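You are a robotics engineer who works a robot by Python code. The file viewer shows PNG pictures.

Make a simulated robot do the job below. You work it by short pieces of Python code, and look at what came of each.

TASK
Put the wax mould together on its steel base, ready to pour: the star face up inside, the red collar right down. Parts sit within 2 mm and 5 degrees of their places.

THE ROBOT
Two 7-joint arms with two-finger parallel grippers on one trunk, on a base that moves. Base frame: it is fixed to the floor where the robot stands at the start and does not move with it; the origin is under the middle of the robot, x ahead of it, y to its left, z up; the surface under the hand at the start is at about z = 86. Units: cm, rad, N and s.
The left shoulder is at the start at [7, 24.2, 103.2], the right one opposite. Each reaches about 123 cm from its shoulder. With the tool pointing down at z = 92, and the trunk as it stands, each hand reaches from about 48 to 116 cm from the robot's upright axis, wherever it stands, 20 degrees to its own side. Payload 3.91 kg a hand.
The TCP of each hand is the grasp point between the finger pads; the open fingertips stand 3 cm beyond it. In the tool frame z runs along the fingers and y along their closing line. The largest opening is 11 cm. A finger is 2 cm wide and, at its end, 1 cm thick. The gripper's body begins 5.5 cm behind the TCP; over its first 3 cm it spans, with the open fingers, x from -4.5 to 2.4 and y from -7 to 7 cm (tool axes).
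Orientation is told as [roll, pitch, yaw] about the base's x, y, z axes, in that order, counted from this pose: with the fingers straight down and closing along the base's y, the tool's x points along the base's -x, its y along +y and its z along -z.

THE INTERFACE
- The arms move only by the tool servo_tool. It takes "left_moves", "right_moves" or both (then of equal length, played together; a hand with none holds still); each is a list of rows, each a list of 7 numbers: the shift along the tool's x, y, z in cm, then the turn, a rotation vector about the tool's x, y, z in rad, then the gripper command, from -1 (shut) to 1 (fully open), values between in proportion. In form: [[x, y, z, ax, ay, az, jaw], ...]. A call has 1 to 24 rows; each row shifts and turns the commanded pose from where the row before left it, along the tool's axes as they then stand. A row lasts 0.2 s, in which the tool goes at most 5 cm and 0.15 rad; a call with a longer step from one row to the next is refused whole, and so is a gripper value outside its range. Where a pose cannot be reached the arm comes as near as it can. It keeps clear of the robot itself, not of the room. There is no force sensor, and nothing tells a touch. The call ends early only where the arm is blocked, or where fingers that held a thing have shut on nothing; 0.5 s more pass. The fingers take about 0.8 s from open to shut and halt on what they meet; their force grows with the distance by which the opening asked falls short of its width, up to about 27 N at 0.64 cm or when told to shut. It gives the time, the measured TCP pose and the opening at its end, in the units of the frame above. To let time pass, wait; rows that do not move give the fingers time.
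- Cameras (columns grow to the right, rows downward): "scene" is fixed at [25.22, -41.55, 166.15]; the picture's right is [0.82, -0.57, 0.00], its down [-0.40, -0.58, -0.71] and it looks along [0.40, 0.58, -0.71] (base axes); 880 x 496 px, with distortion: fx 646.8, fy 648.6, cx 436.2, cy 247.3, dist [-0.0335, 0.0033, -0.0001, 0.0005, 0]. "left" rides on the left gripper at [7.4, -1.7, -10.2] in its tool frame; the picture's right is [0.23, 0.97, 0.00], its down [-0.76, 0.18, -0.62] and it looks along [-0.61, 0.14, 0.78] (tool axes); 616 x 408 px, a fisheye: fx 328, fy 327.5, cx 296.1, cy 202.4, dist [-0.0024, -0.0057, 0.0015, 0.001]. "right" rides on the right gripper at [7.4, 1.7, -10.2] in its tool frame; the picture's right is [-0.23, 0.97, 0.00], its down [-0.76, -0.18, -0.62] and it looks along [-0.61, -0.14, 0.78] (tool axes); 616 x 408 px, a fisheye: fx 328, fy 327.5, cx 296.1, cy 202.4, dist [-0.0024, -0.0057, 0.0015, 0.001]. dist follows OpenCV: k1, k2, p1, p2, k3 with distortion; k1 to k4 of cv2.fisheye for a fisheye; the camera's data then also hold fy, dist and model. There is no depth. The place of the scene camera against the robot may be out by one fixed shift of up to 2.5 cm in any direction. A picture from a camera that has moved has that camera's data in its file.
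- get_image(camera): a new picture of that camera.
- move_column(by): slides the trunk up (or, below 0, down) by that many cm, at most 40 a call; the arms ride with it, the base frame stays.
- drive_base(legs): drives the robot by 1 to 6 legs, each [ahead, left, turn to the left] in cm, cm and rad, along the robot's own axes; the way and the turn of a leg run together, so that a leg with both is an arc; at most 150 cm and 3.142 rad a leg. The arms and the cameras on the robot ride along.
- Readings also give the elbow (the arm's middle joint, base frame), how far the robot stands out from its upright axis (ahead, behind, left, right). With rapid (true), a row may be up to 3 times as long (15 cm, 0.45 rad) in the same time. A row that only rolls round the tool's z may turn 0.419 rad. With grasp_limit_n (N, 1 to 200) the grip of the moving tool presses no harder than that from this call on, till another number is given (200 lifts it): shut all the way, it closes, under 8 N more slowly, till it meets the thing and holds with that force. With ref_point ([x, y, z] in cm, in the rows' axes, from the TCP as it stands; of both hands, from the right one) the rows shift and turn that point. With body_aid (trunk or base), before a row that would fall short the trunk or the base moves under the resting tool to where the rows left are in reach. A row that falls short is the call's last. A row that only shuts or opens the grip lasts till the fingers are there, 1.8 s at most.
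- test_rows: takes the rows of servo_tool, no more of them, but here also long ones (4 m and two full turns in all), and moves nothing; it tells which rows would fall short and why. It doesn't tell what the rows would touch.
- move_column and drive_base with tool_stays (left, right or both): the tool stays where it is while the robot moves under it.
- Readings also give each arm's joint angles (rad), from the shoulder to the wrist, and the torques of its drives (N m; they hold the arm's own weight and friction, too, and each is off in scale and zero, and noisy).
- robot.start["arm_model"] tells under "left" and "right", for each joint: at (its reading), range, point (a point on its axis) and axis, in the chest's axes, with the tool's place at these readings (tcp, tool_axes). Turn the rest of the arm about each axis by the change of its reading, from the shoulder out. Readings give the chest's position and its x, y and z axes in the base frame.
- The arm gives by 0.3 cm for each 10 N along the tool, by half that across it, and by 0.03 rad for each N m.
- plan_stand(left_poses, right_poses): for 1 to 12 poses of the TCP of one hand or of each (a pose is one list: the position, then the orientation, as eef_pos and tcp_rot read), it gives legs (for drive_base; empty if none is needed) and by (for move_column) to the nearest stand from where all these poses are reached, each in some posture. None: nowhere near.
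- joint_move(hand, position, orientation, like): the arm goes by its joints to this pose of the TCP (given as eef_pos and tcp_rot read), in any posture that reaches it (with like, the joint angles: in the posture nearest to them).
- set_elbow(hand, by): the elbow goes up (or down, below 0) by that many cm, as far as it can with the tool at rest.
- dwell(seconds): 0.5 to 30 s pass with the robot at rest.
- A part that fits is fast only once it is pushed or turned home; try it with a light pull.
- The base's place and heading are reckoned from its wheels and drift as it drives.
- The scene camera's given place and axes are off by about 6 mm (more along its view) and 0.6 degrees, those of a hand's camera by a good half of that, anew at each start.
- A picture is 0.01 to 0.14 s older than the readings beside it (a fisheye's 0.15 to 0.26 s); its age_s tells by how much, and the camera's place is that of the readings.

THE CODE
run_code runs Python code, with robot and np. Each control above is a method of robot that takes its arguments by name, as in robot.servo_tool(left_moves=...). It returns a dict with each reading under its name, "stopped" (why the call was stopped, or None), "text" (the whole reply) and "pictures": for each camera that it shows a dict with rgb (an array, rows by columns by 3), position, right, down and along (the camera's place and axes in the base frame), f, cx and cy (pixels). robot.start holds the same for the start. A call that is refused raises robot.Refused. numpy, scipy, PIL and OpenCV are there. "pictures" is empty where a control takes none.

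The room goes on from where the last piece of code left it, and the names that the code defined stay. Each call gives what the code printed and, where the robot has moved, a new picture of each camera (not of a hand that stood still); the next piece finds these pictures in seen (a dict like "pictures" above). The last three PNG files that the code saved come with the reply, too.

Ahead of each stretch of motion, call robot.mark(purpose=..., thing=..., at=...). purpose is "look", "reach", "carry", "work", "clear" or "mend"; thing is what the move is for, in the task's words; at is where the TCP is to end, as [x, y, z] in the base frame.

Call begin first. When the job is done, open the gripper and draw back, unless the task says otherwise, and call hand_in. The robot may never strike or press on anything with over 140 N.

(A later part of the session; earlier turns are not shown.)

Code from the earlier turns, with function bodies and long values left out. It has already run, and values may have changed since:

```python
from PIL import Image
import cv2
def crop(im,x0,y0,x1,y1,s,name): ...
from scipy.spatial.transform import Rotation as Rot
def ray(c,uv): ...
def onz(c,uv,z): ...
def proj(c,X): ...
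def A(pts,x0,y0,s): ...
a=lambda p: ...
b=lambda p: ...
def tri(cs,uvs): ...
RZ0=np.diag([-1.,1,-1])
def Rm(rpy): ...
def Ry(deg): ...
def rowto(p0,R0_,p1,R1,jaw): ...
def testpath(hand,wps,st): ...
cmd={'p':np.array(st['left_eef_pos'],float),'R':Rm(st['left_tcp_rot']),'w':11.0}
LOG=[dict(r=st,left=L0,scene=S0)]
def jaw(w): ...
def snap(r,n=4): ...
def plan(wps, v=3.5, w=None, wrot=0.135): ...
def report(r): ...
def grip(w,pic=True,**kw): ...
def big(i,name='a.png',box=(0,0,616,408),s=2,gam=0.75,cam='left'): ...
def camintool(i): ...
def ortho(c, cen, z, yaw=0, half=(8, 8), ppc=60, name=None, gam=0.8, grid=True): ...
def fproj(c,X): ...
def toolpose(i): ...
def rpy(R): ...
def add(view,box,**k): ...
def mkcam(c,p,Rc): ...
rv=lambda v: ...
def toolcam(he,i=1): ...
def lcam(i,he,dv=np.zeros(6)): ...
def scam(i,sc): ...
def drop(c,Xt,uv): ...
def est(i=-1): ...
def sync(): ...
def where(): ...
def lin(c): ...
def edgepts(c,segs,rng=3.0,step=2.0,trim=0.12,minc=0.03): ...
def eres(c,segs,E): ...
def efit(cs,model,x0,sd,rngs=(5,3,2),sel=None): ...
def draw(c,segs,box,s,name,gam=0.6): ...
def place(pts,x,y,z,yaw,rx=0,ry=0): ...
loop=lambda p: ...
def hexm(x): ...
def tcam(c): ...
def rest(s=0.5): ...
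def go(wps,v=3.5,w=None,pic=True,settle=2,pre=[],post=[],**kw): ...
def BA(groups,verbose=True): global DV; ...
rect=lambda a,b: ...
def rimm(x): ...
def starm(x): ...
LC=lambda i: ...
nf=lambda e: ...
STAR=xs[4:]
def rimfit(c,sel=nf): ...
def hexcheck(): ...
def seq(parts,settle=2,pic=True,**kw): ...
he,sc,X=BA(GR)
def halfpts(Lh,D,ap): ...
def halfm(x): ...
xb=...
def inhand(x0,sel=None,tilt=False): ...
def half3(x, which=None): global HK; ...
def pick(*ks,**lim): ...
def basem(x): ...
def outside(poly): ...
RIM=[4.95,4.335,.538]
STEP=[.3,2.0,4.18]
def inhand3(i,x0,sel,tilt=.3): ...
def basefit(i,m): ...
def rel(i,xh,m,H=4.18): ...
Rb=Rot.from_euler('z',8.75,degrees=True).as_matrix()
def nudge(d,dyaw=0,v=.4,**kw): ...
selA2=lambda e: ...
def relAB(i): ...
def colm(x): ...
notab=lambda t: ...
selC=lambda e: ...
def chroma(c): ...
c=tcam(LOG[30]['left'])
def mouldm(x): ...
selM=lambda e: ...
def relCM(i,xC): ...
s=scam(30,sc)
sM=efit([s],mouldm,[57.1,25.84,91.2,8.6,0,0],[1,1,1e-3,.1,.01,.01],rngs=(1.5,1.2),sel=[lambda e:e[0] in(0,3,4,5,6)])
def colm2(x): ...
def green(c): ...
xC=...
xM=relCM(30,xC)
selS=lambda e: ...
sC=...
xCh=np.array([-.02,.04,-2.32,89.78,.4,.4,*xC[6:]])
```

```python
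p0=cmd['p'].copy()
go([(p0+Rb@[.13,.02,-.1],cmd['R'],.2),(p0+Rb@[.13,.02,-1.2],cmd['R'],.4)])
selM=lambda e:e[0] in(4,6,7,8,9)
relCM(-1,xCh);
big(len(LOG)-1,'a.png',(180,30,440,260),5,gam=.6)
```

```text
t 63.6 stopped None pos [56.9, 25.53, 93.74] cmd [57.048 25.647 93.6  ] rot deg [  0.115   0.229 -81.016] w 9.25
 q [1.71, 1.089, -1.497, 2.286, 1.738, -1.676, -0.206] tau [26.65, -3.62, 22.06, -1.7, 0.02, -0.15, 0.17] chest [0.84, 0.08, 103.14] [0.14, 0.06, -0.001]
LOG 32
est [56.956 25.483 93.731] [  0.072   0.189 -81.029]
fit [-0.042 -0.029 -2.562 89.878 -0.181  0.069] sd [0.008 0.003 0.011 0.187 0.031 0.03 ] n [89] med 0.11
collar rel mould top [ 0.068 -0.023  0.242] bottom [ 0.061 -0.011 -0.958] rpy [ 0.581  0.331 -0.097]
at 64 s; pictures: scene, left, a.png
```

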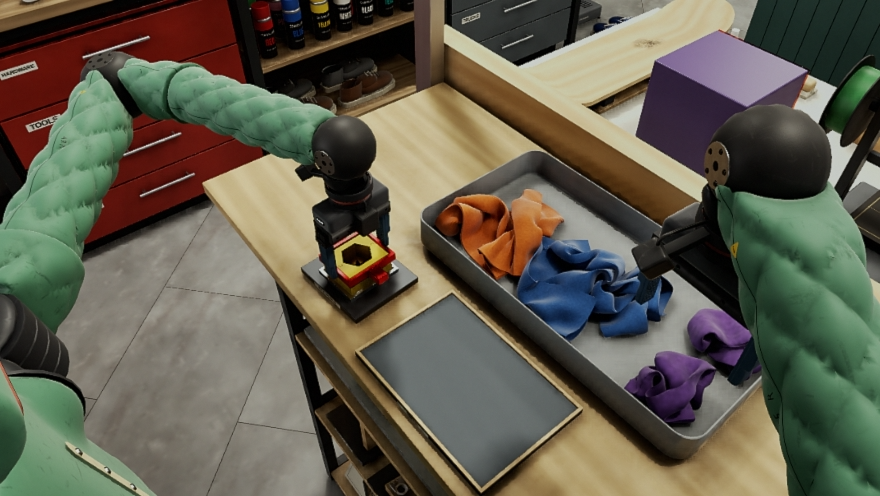

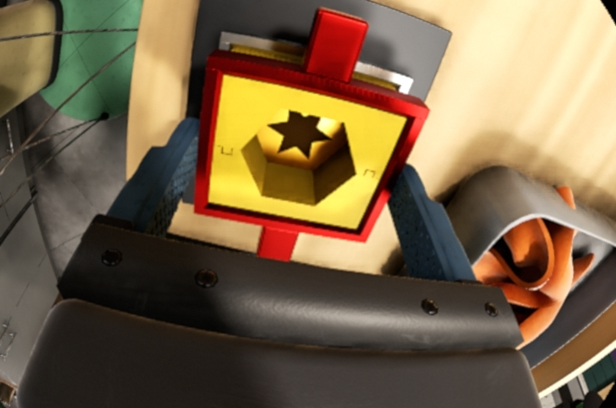

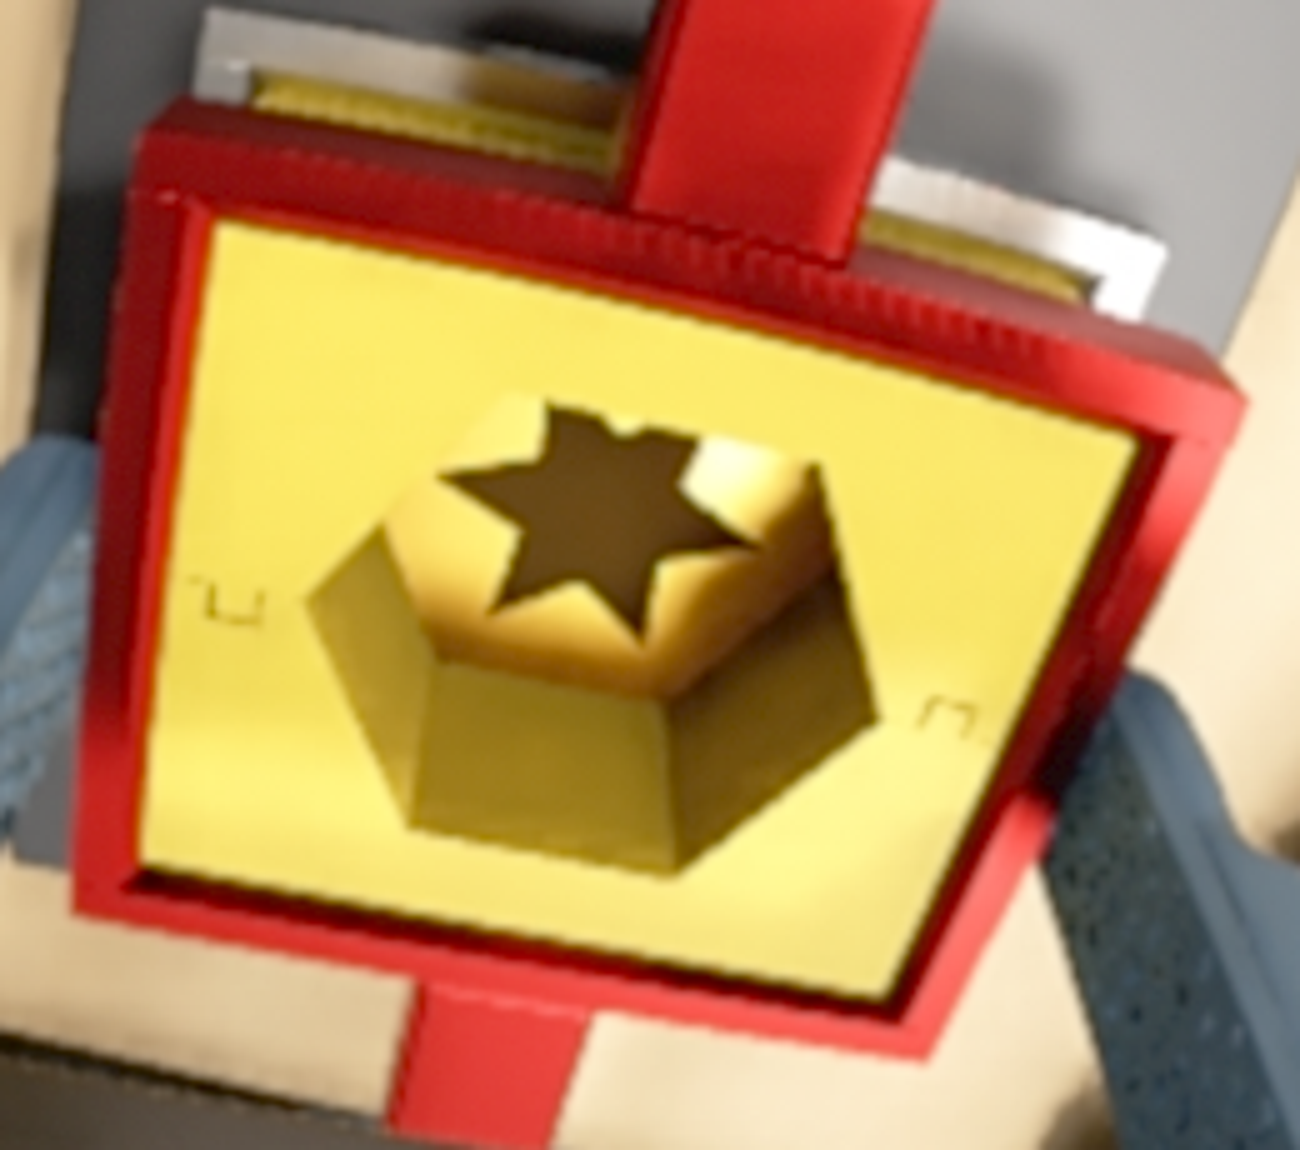

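```python
robot.mark(purpose='work',thing='red collar',at=[56.95,25.5,92.7])
nudge([-.04,0,-1.4],v=.4)
i=len(LOG)-1
xC2=efit([chroma(tcam(LOG[i]['left']))],colm2,xCh,[1,1,1,2,2,.5]+[1e-4]*6,rngs=(3,2,1.5),sel=[lambda e:e[0] in(1,3) or (e[0] in(2,4) and notab(e[1]))])
selM=lambda e:e[0] in(0,1,2,3,4,6,7,8,9)
relCM(-1,xCh);
big(i,'a.png',(180,20,440,260),5,gam=.6)
big(i,'b.png',(290,210,430,330),8,gam=0.6,cam='scene')
```

```text
t 65.1 stopped None pos [56.87, 25.51, 93.04] cmd [57.009 25.641 92.2  ] rot deg [  0.458   0.172 -81.016] w 9.25
 q [1.696, 1.093, -1.501, 2.292, 1.719, -1.669, -0.204] tau [20.05, -4.53, 13.88, 0.51, -0.13, 0.5, 0.19] chest [0.84, -0.09, 103.15] [0.14, 0.06, -0.001]
LOG 33
est [56.871 25.518 92.954] [  0.443   0.145 -80.994]
fit [-0.056  0.023 -2.395 90.516  1.339 -0.049  4.66   4.07   0.663  0.15
  1.427  0.505] sd [0.008 0.004 0.006 0.078 0.114 0.126 0.    0.    0.    0.    0.    0.   ] n [184] med 0.3
fit [-0.028  0.049 -1.676 89.742  0.416  0.397] sd [0.003 0.002 0.005 0.043 0.055 0.057] n [325] med 0.13
collar rel mould top [-0.004 -0.013 -0.644] bottom [-0.004 -0.013 -1.844] rpy [-0.016  0.003  0.038]
at 65 s; pictures: scene, left, a.png, b.png
```

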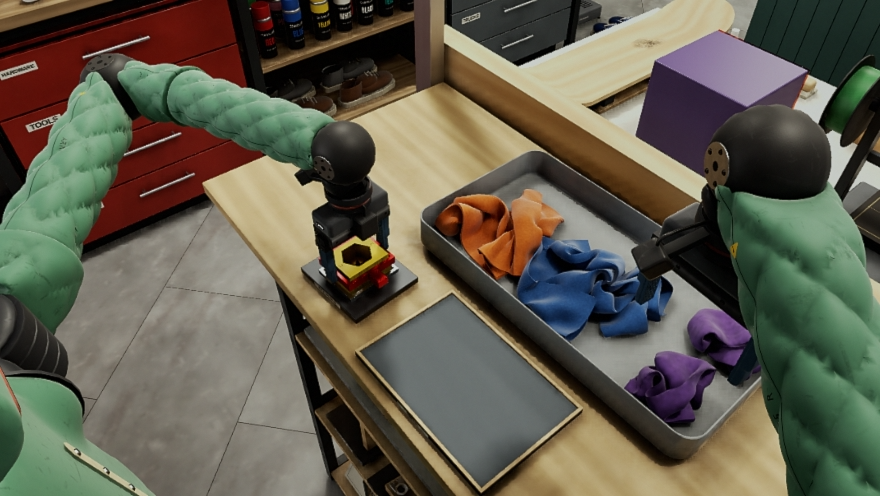

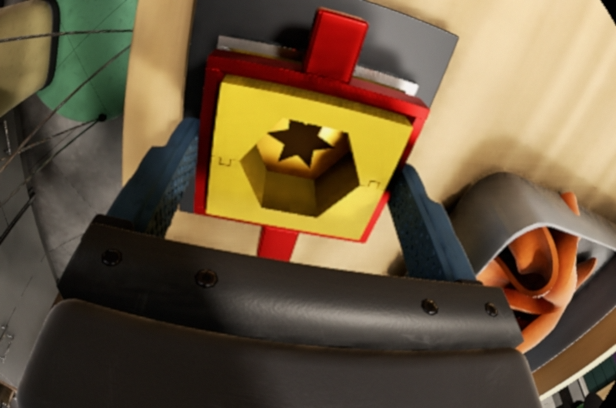

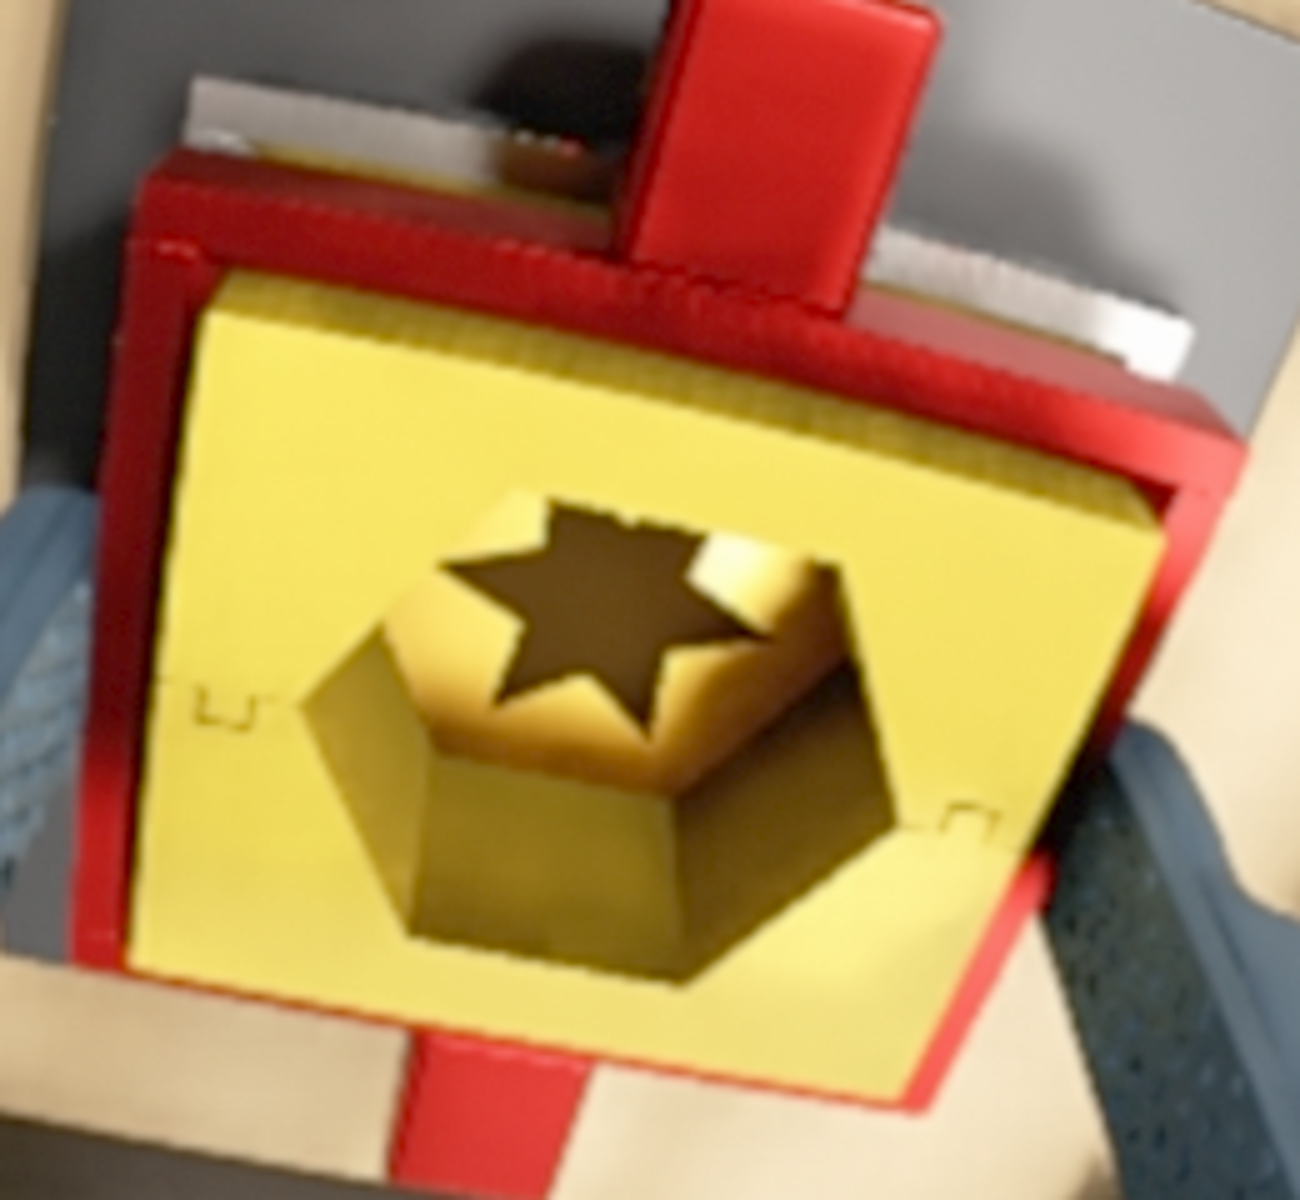

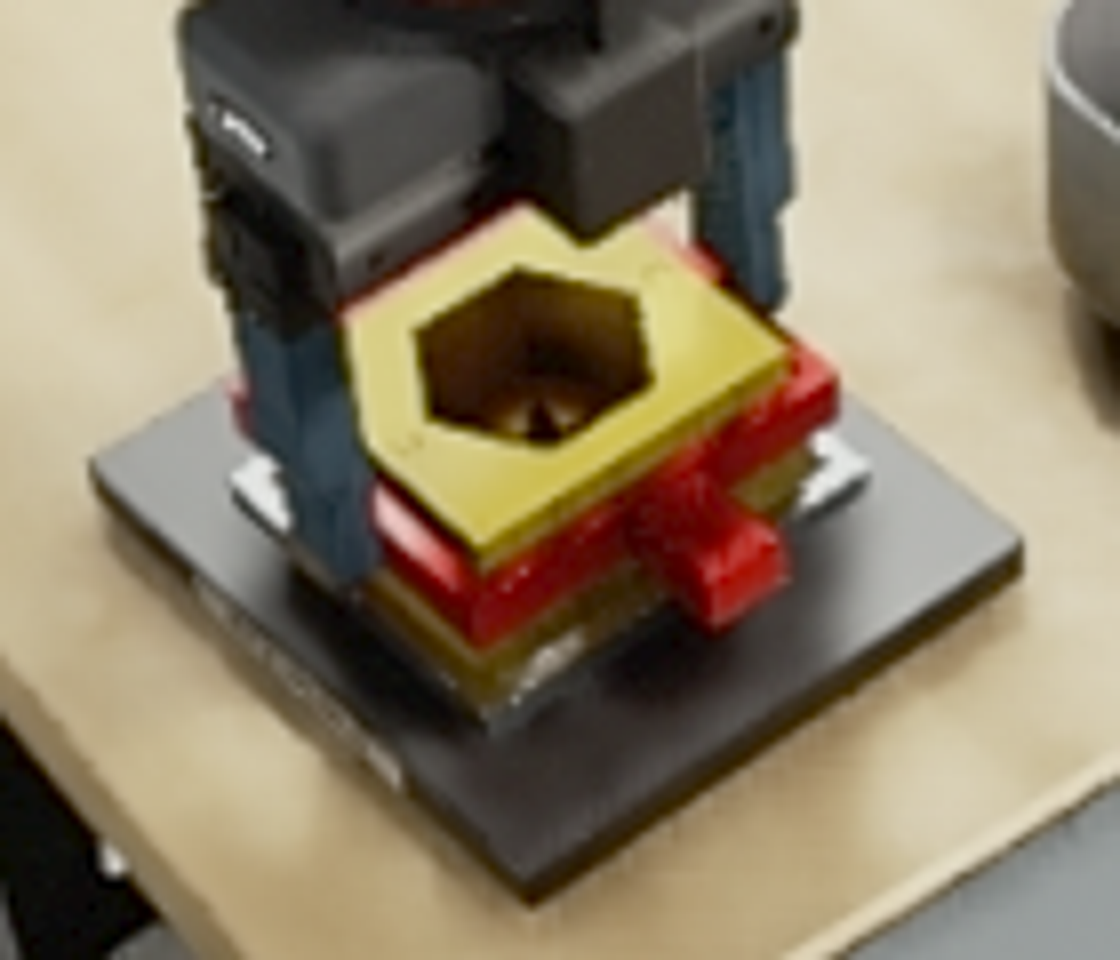

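```python
nudge([0,0,-.5],v=.3)
i=len(LOG)-1
xC2=efit([chroma(tcam(LOG[i]['left']))],colm2,xCh,[1,1,1,2,2,.5]+[1e-4]*6,rngs=(3,2,1.5),sel=[lambda e:e[0] in(1,3) or (e[0] in(2,4) and notab(e[1]))])
relCM(-1,xCh);
# shoulder depth and collar height from the best side views
x=efit([LC(4)],half3,[*xb[:4],0,0,*STEP],[.1,.1,.001,1,1e-3,1e-3,.05,.5,.5],rngs=(2,1.2,1.2),sel=[pick('tN','tcN','tcF','tB','bF','bcN','vcN','sF')])
draw(LC(4),half3(x),(385,0,616,190),5,'a.png')
x=efit([chroma(lcam(14,he))],colm2,[63.18,1.77,87.88,5.2,0,0,*xCh[6:]],[.5,.5,.001,1,1e-3,1e-3,1e-4,1e-4,1e-4,1e-4,.3,1e-4],rngs=(2,1.2),sel=[lambda e:(e[0] in (0,4) and notab(e[1])) or e[0] in(3,9)])
draw(lcam(14,he),colm2(x),(0,40,110,190),7,'b.png')
```

```text
t 66.0 stopped None pos [56.96, 25.55, 92.72] cmd [57.009 25.641 91.7  ] rot deg [  0.401   0.401 -81.074] w 9.25
 q [1.691, 1.091, -1.501, 2.29, 1.717, -1.667, -0.208] tau [17.39, -2.05, 11.23, 0.69, -0.06, -0.11, 0.15] chest [0.81, -0.11, 103.14] [0.14, 0.06, -0.001]
LOG 34
est [56.994 25.417 92.718] [  0.352   0.29  -81.109]
fit [-0.095  0.025 -2.134 90.778  1.318 -0.323  4.66   4.07   0.663  0.15
  1.427  0.505] sd [0.007 0.004 0.006 0.066 0.099 0.12  0.    0.    0.    0.    0.    0.   ] n [187] med 0.38
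fit [-0.4    0.06  -1.302 89.968 -3.71   0.357] sd [0.003 0.002 0.007 0.043 0.074 0.03 ] n [269] med 0.19
collar rel mould top [-0.014 -0.313 -1.04 ] bottom [-0.015 -0.227 -2.237] rpy [ 4.112  0.055 -0.185]
fit [ 56.091  -3.526  90.769 -89.099  -0.      0.      0.304   1.925   4.178] sd [0.001 0.003 0.001 0.041 0.001 0.001 0.004 0.011 0.007] n [222] med 0.1
fit [63.06   1.825 87.88   5.022 -0.     0.     4.66   4.07   0.663  0.15
  1.291  0.505] sd [0.011 0.006 0.001 0.101 0.001 0.001 0.    0.    0.    0.    0.012 0.   ] n [73] med 0.12
at 66 s; pictures: scene, a.png, b.png
```

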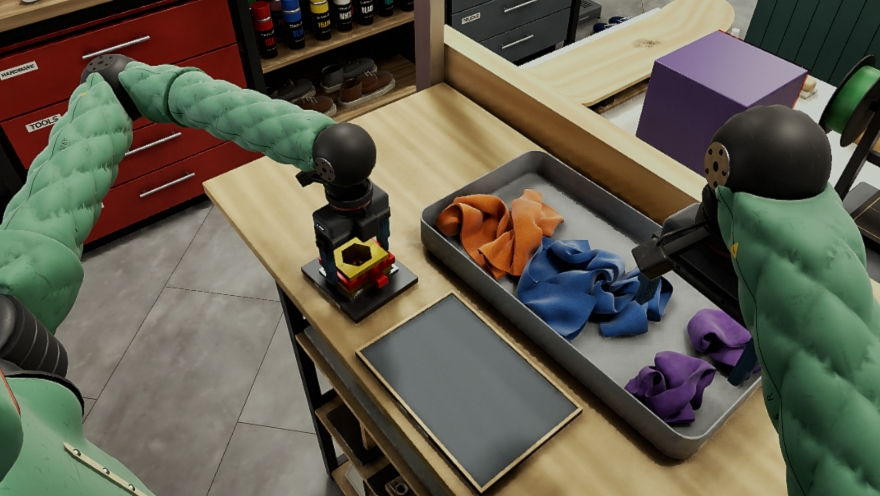

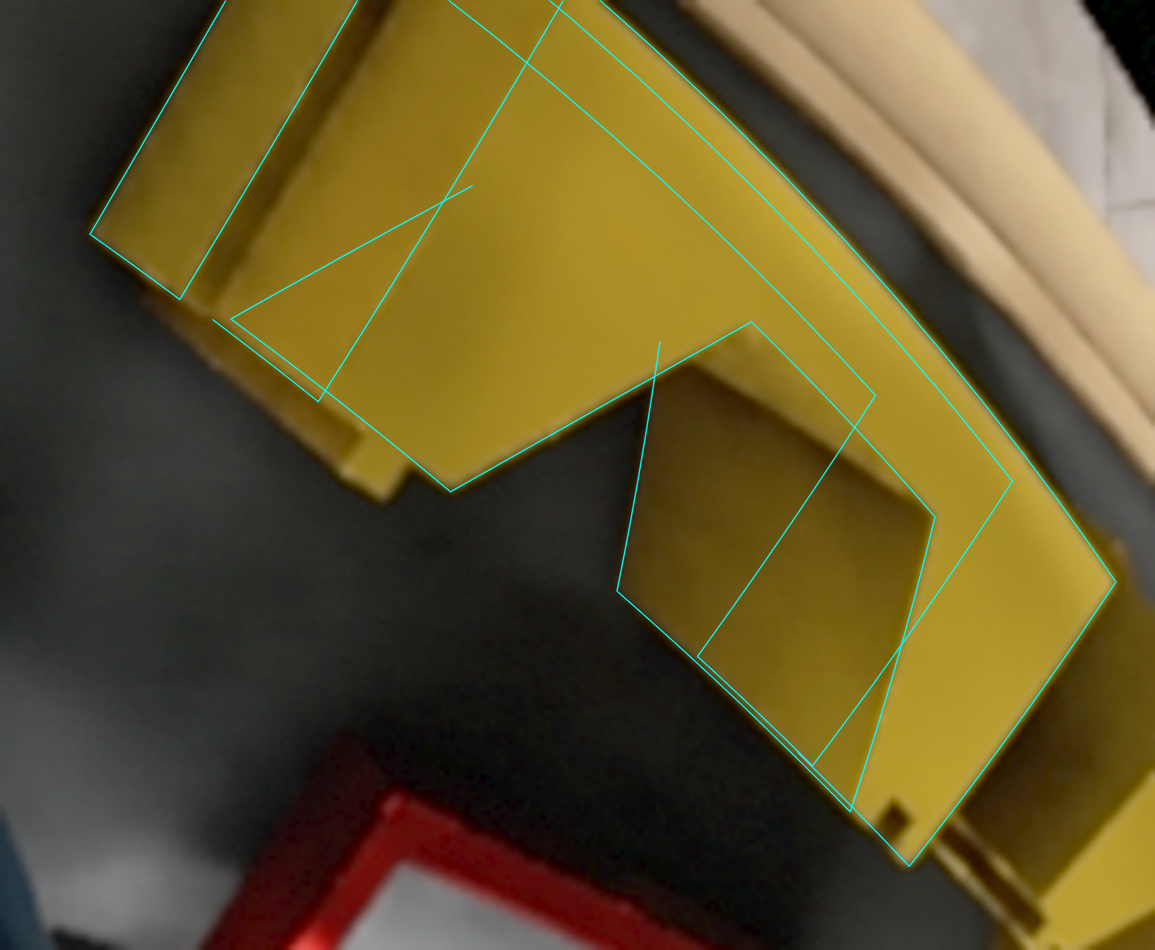

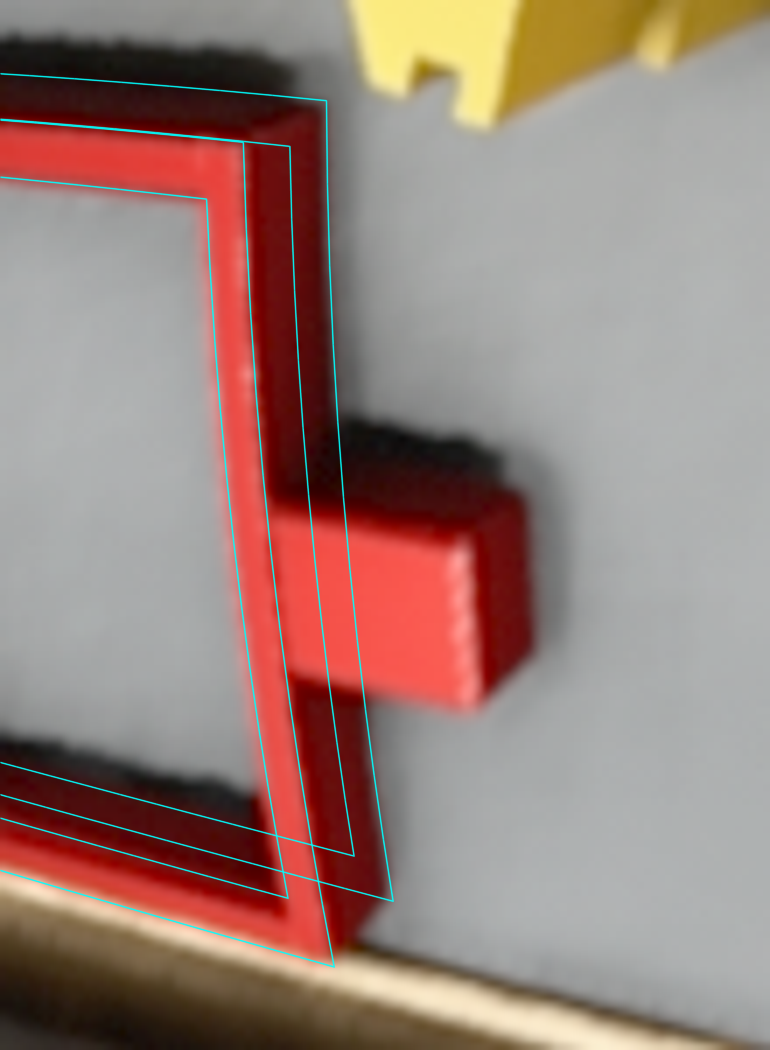

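```python
c=tcam(LOG[34]['left'])
xM=efit([c],mouldm,[-.07,.05,-1.42,89.9,.3,.3],[1,1,1,3,.5,.5],rngs=(3,2,1.2),sel=[selM])
draw(c,mouldm(xM)+colm2(xC2)[:5],(180,20,440,260),5,'a.png')
o=[(255*(LOG[k]['scene']['rgb'][225:315,310:410]/255.)**0.55).astype(np.uint8) for k in (33,34)]
Image.fromarray(np.concatenate(o,1)).resize((200*7,630),Image.BICUBIC).save('b.png')
g=[np.float32(LOG[k]['scene']['rgb'][262:296,362:396].astype(float)@[1,-1,0]) for k in (33,34)]
print(cv2.findTransformECC(g[0],g[1],np.eye(2,3,dtype=np.float32),cv2.MOTION_TRANSLATION))
```

```text
fit [-0.085  0.046 -1.412 89.958  0.4    0.128] sd [0.003 0.002 0.005 0.049 0.054 0.092] n [333] med 0.15
(0.9994626446123352, array([[ 1.   ,  0.   , -0.052],
       [ 0.   ,  1.   , -0.03 ]], dtype=float32))
at 66 s; pictures: a.png, b.png
```

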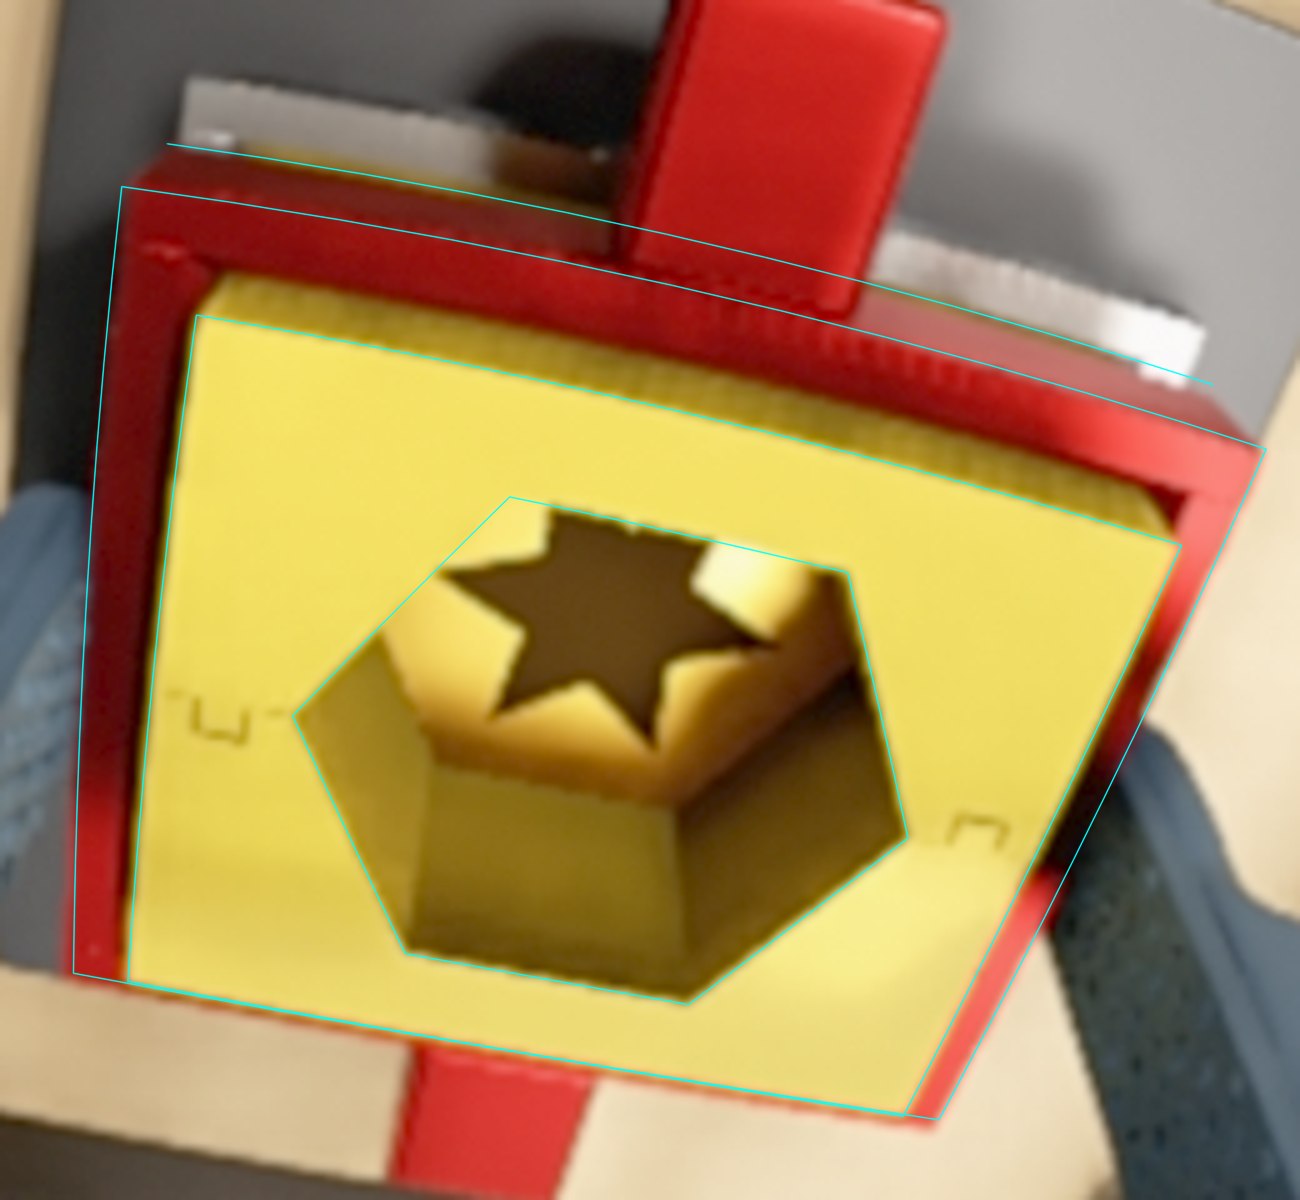

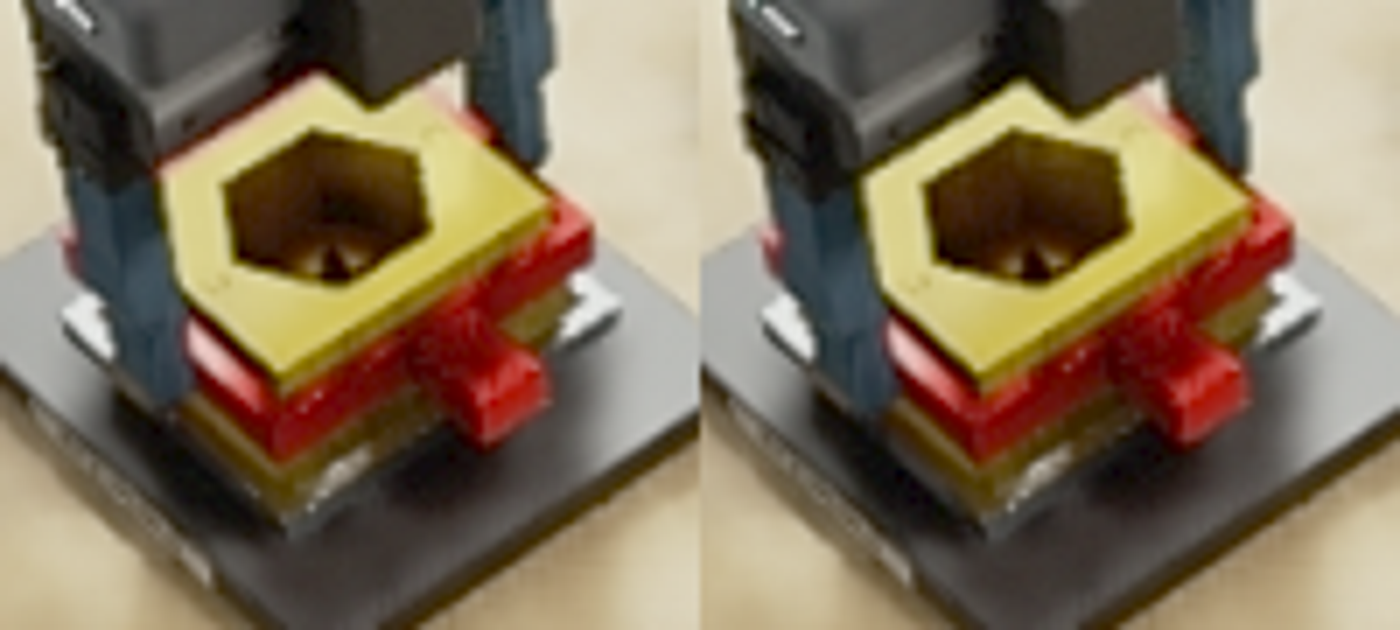

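```python
robot.mark(purpose='clear',thing='red collar',at=[57.2,29,107])
p0=cmd['p'].copy()
go([(p0+[0,0,.65],cmd['R'])],v=1,w=11,pic=False,post=[[0,0,0,0,0,0,1]])
go([([57.1,25.8,95.5],cmd['R'],1.8),([57.2,29,107],cmd['R'],4)])
i=len(LOG)-1
big(i,'a.png',(200,10,420,190),6,gam=.6)
big(i,'b.png',(290,210,430,330),8,gam=0.6,cam='scene')
g=[np.float32(LOG[k]['scene']['rgb'][262:296,362:396].astype(float)@[1,-1,0]) for k in (34,i)]
print(cv2.findTransformECC(g[0],g[1],np.eye(2,3,dtype=np.float32),cv2.MOTION_TRANSLATION))
```

```text
t 66.8 stopped None pos [56.72, 25.6, 92.51] cmd [57.009 25.641 92.35 ] rot deg [  0.229   0.229 -80.615] w 10.99
 q [1.691, 1.093, -1.499, 2.295, 1.717, -1.667, -0.195] tau [25.39, -3.89, 20.81, -1.81, -0.1, -0.06, 0.13] chest [0.83, 0.13, 102.97] [0.14, 0.06, -0.001]
t 68.6 stopped None pos [57.29, 28.77, 107.49] cmd [ 57.2  29.  107. ] rot deg [  0.229   0.229 -80.615] w 10.99
 q [1.878, 1.096, -1.4, 2.18, 1.939, -1.845, -0.26] tau [25.27, -8.46, 20.69, -5.19, -0.06, -0.16, 0.27] chest [0.86, 0.14, 102.98] [0.14, 0.06, -0.001]
LOG 35
est [ 57.306  28.77  107.483] [  0.198   0.189 -80.641]
(0.9216332269395346, array([[ 1.   ,  0.   , -0.619],
       [ 0.   ,  1.   , -0.357]], dtype=float32))
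at 69 s; pictures: scene, left, a.png, b.png
```

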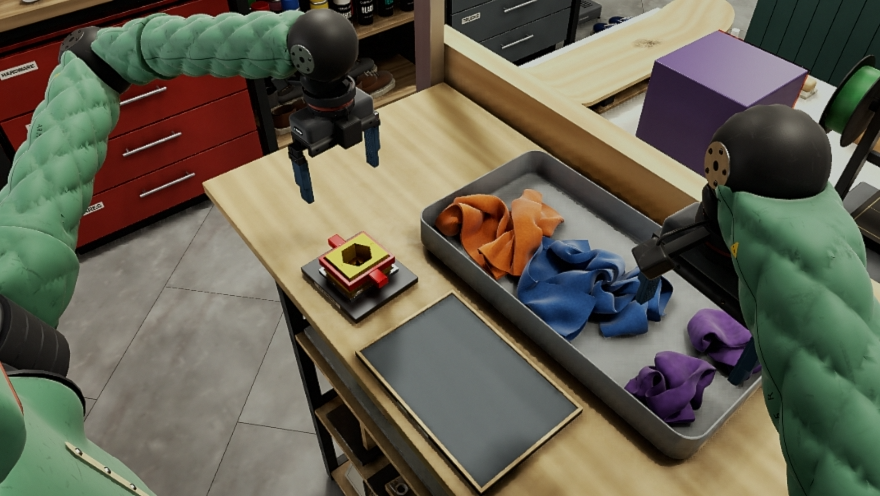

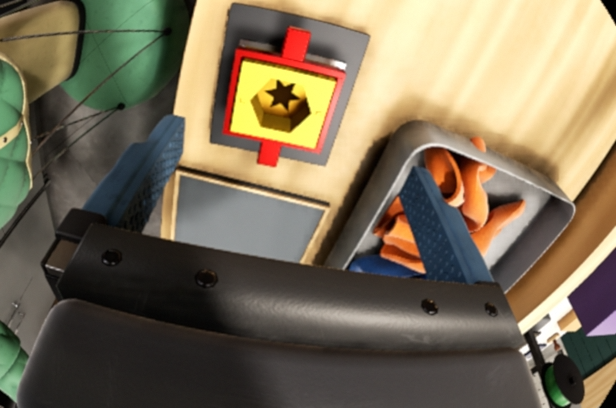

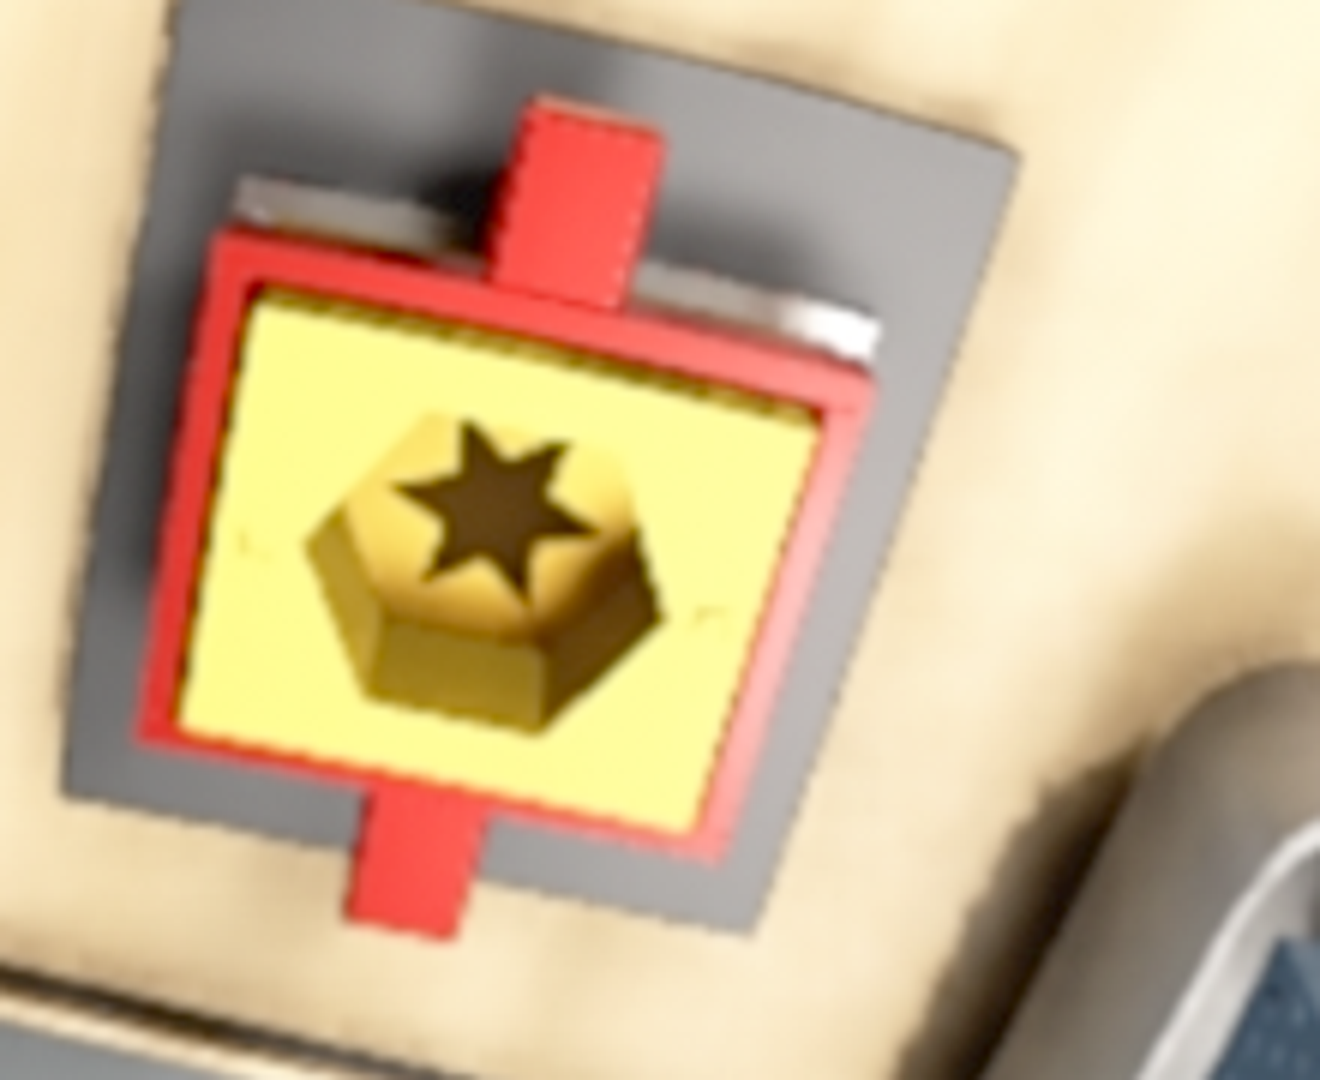

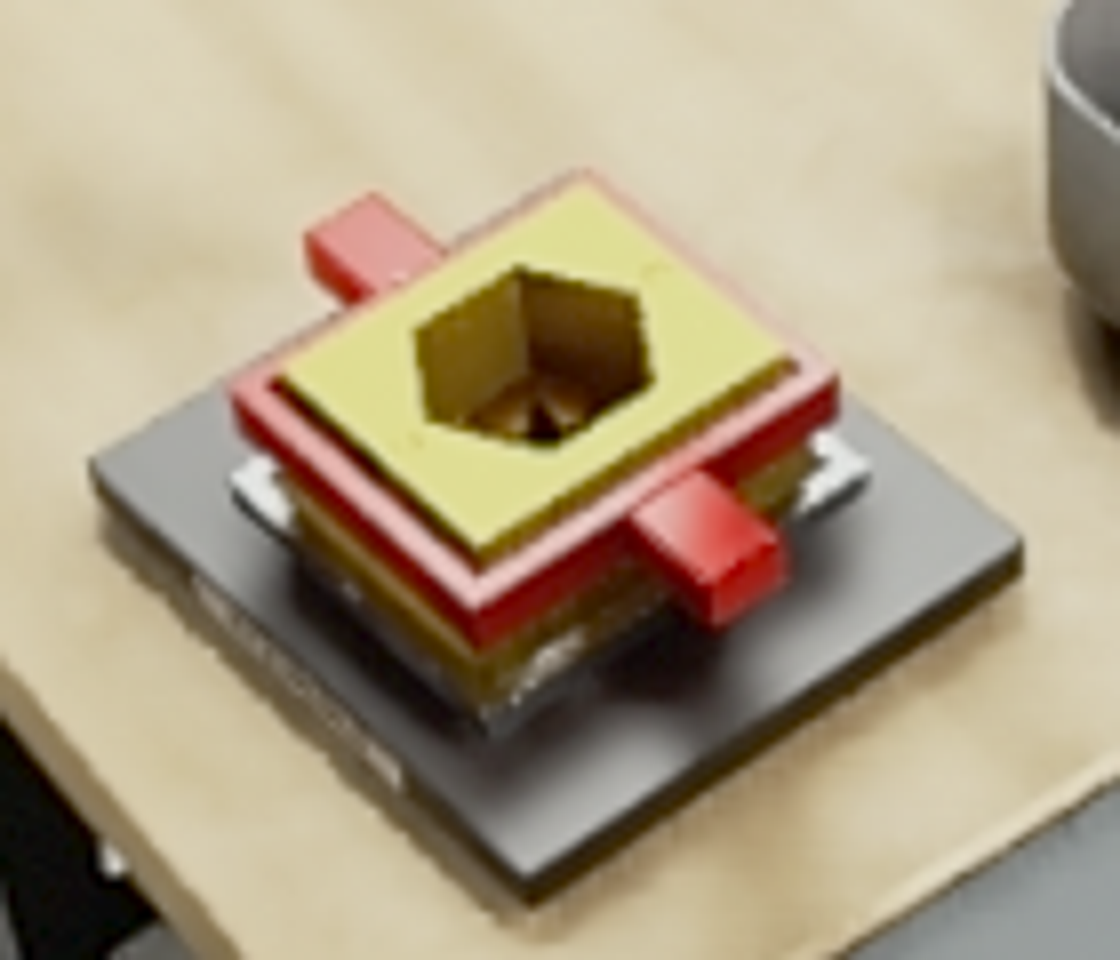

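```python
s=scam(35,sc)
sM=efit([s],mouldm,[57.15,25.83,91.2,8.6,0,0],[1,1,1e-3,2,.01,.01],rngs=(1.5,1.2),sel=[lambda e:e[0] in(1,2) or e[0]>=4])
sC=efit([s],colm2,[*sM[:2],90.52,sM[3],0,0,*xCh[6:]],[.01,.01,1,2,.01,.01]+[1e-4]*6,rngs=(1.5,1.2),sel=[lambda e:e[0]==1 or (e[0]==2 and notab(e[1]))])
print('collar top below mould top',sM[2]-sC[2],'mould - rim centre',sM[:2]-efit([scam(1,sc)],rimm,[57.1,25.8,87.86,8.8,*RIM],[1,1,.001,3,.3,.3,.2],rngs=(1.5,1.5))[:2])
c=tcam(LOG[34]['left'])
xs=efit([c],starm,[-.1,.05,-4.6,90,*STAR],[1,1,1,3,1e-4,1e-4],rngs=(3,2,1.5),sel=[lambda e:e[0] not in(1,2,3,4)])
print('star rel mould top',xs[:4]-xM[:4])
```

```text
fit [57.098 25.835 91.2    8.83  -0.     0.   ] sd [0.012 0.012 0.001 0.34  0.01  0.01 ] n [59] med 0.1
fit [57.091 25.837 90.624  8.929 -0.    -0.     4.66   4.07   0.663  0.15
  1.427  0.505] sd [0.01  0.01  0.022 0.278 0.01  0.01  0.    0.    0.    0.    0.    0.   ] n [27] med 0.09
fit [57.074 25.754 87.86   8.654  4.956  4.338  0.636] sd [0.011 0.017 0.001 0.211 0.012 0.017 0.015] n [131] med 0.23
collar top below mould top 0.575873441057297 mould - rim centre [0.024 0.081]
fit [ 0.184  0.129 -4.953 89.969  1.855  0.912] sd [0.029 0.008 0.054 0.157 0.    0.   ] n [59] med 0.1
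star rel mould top [ 0.27   0.083 -3.541  0.011]
at 69 s; pictures: none, as the robot has not moved
```

Request:
hand_in()

```text
Handed in.
```

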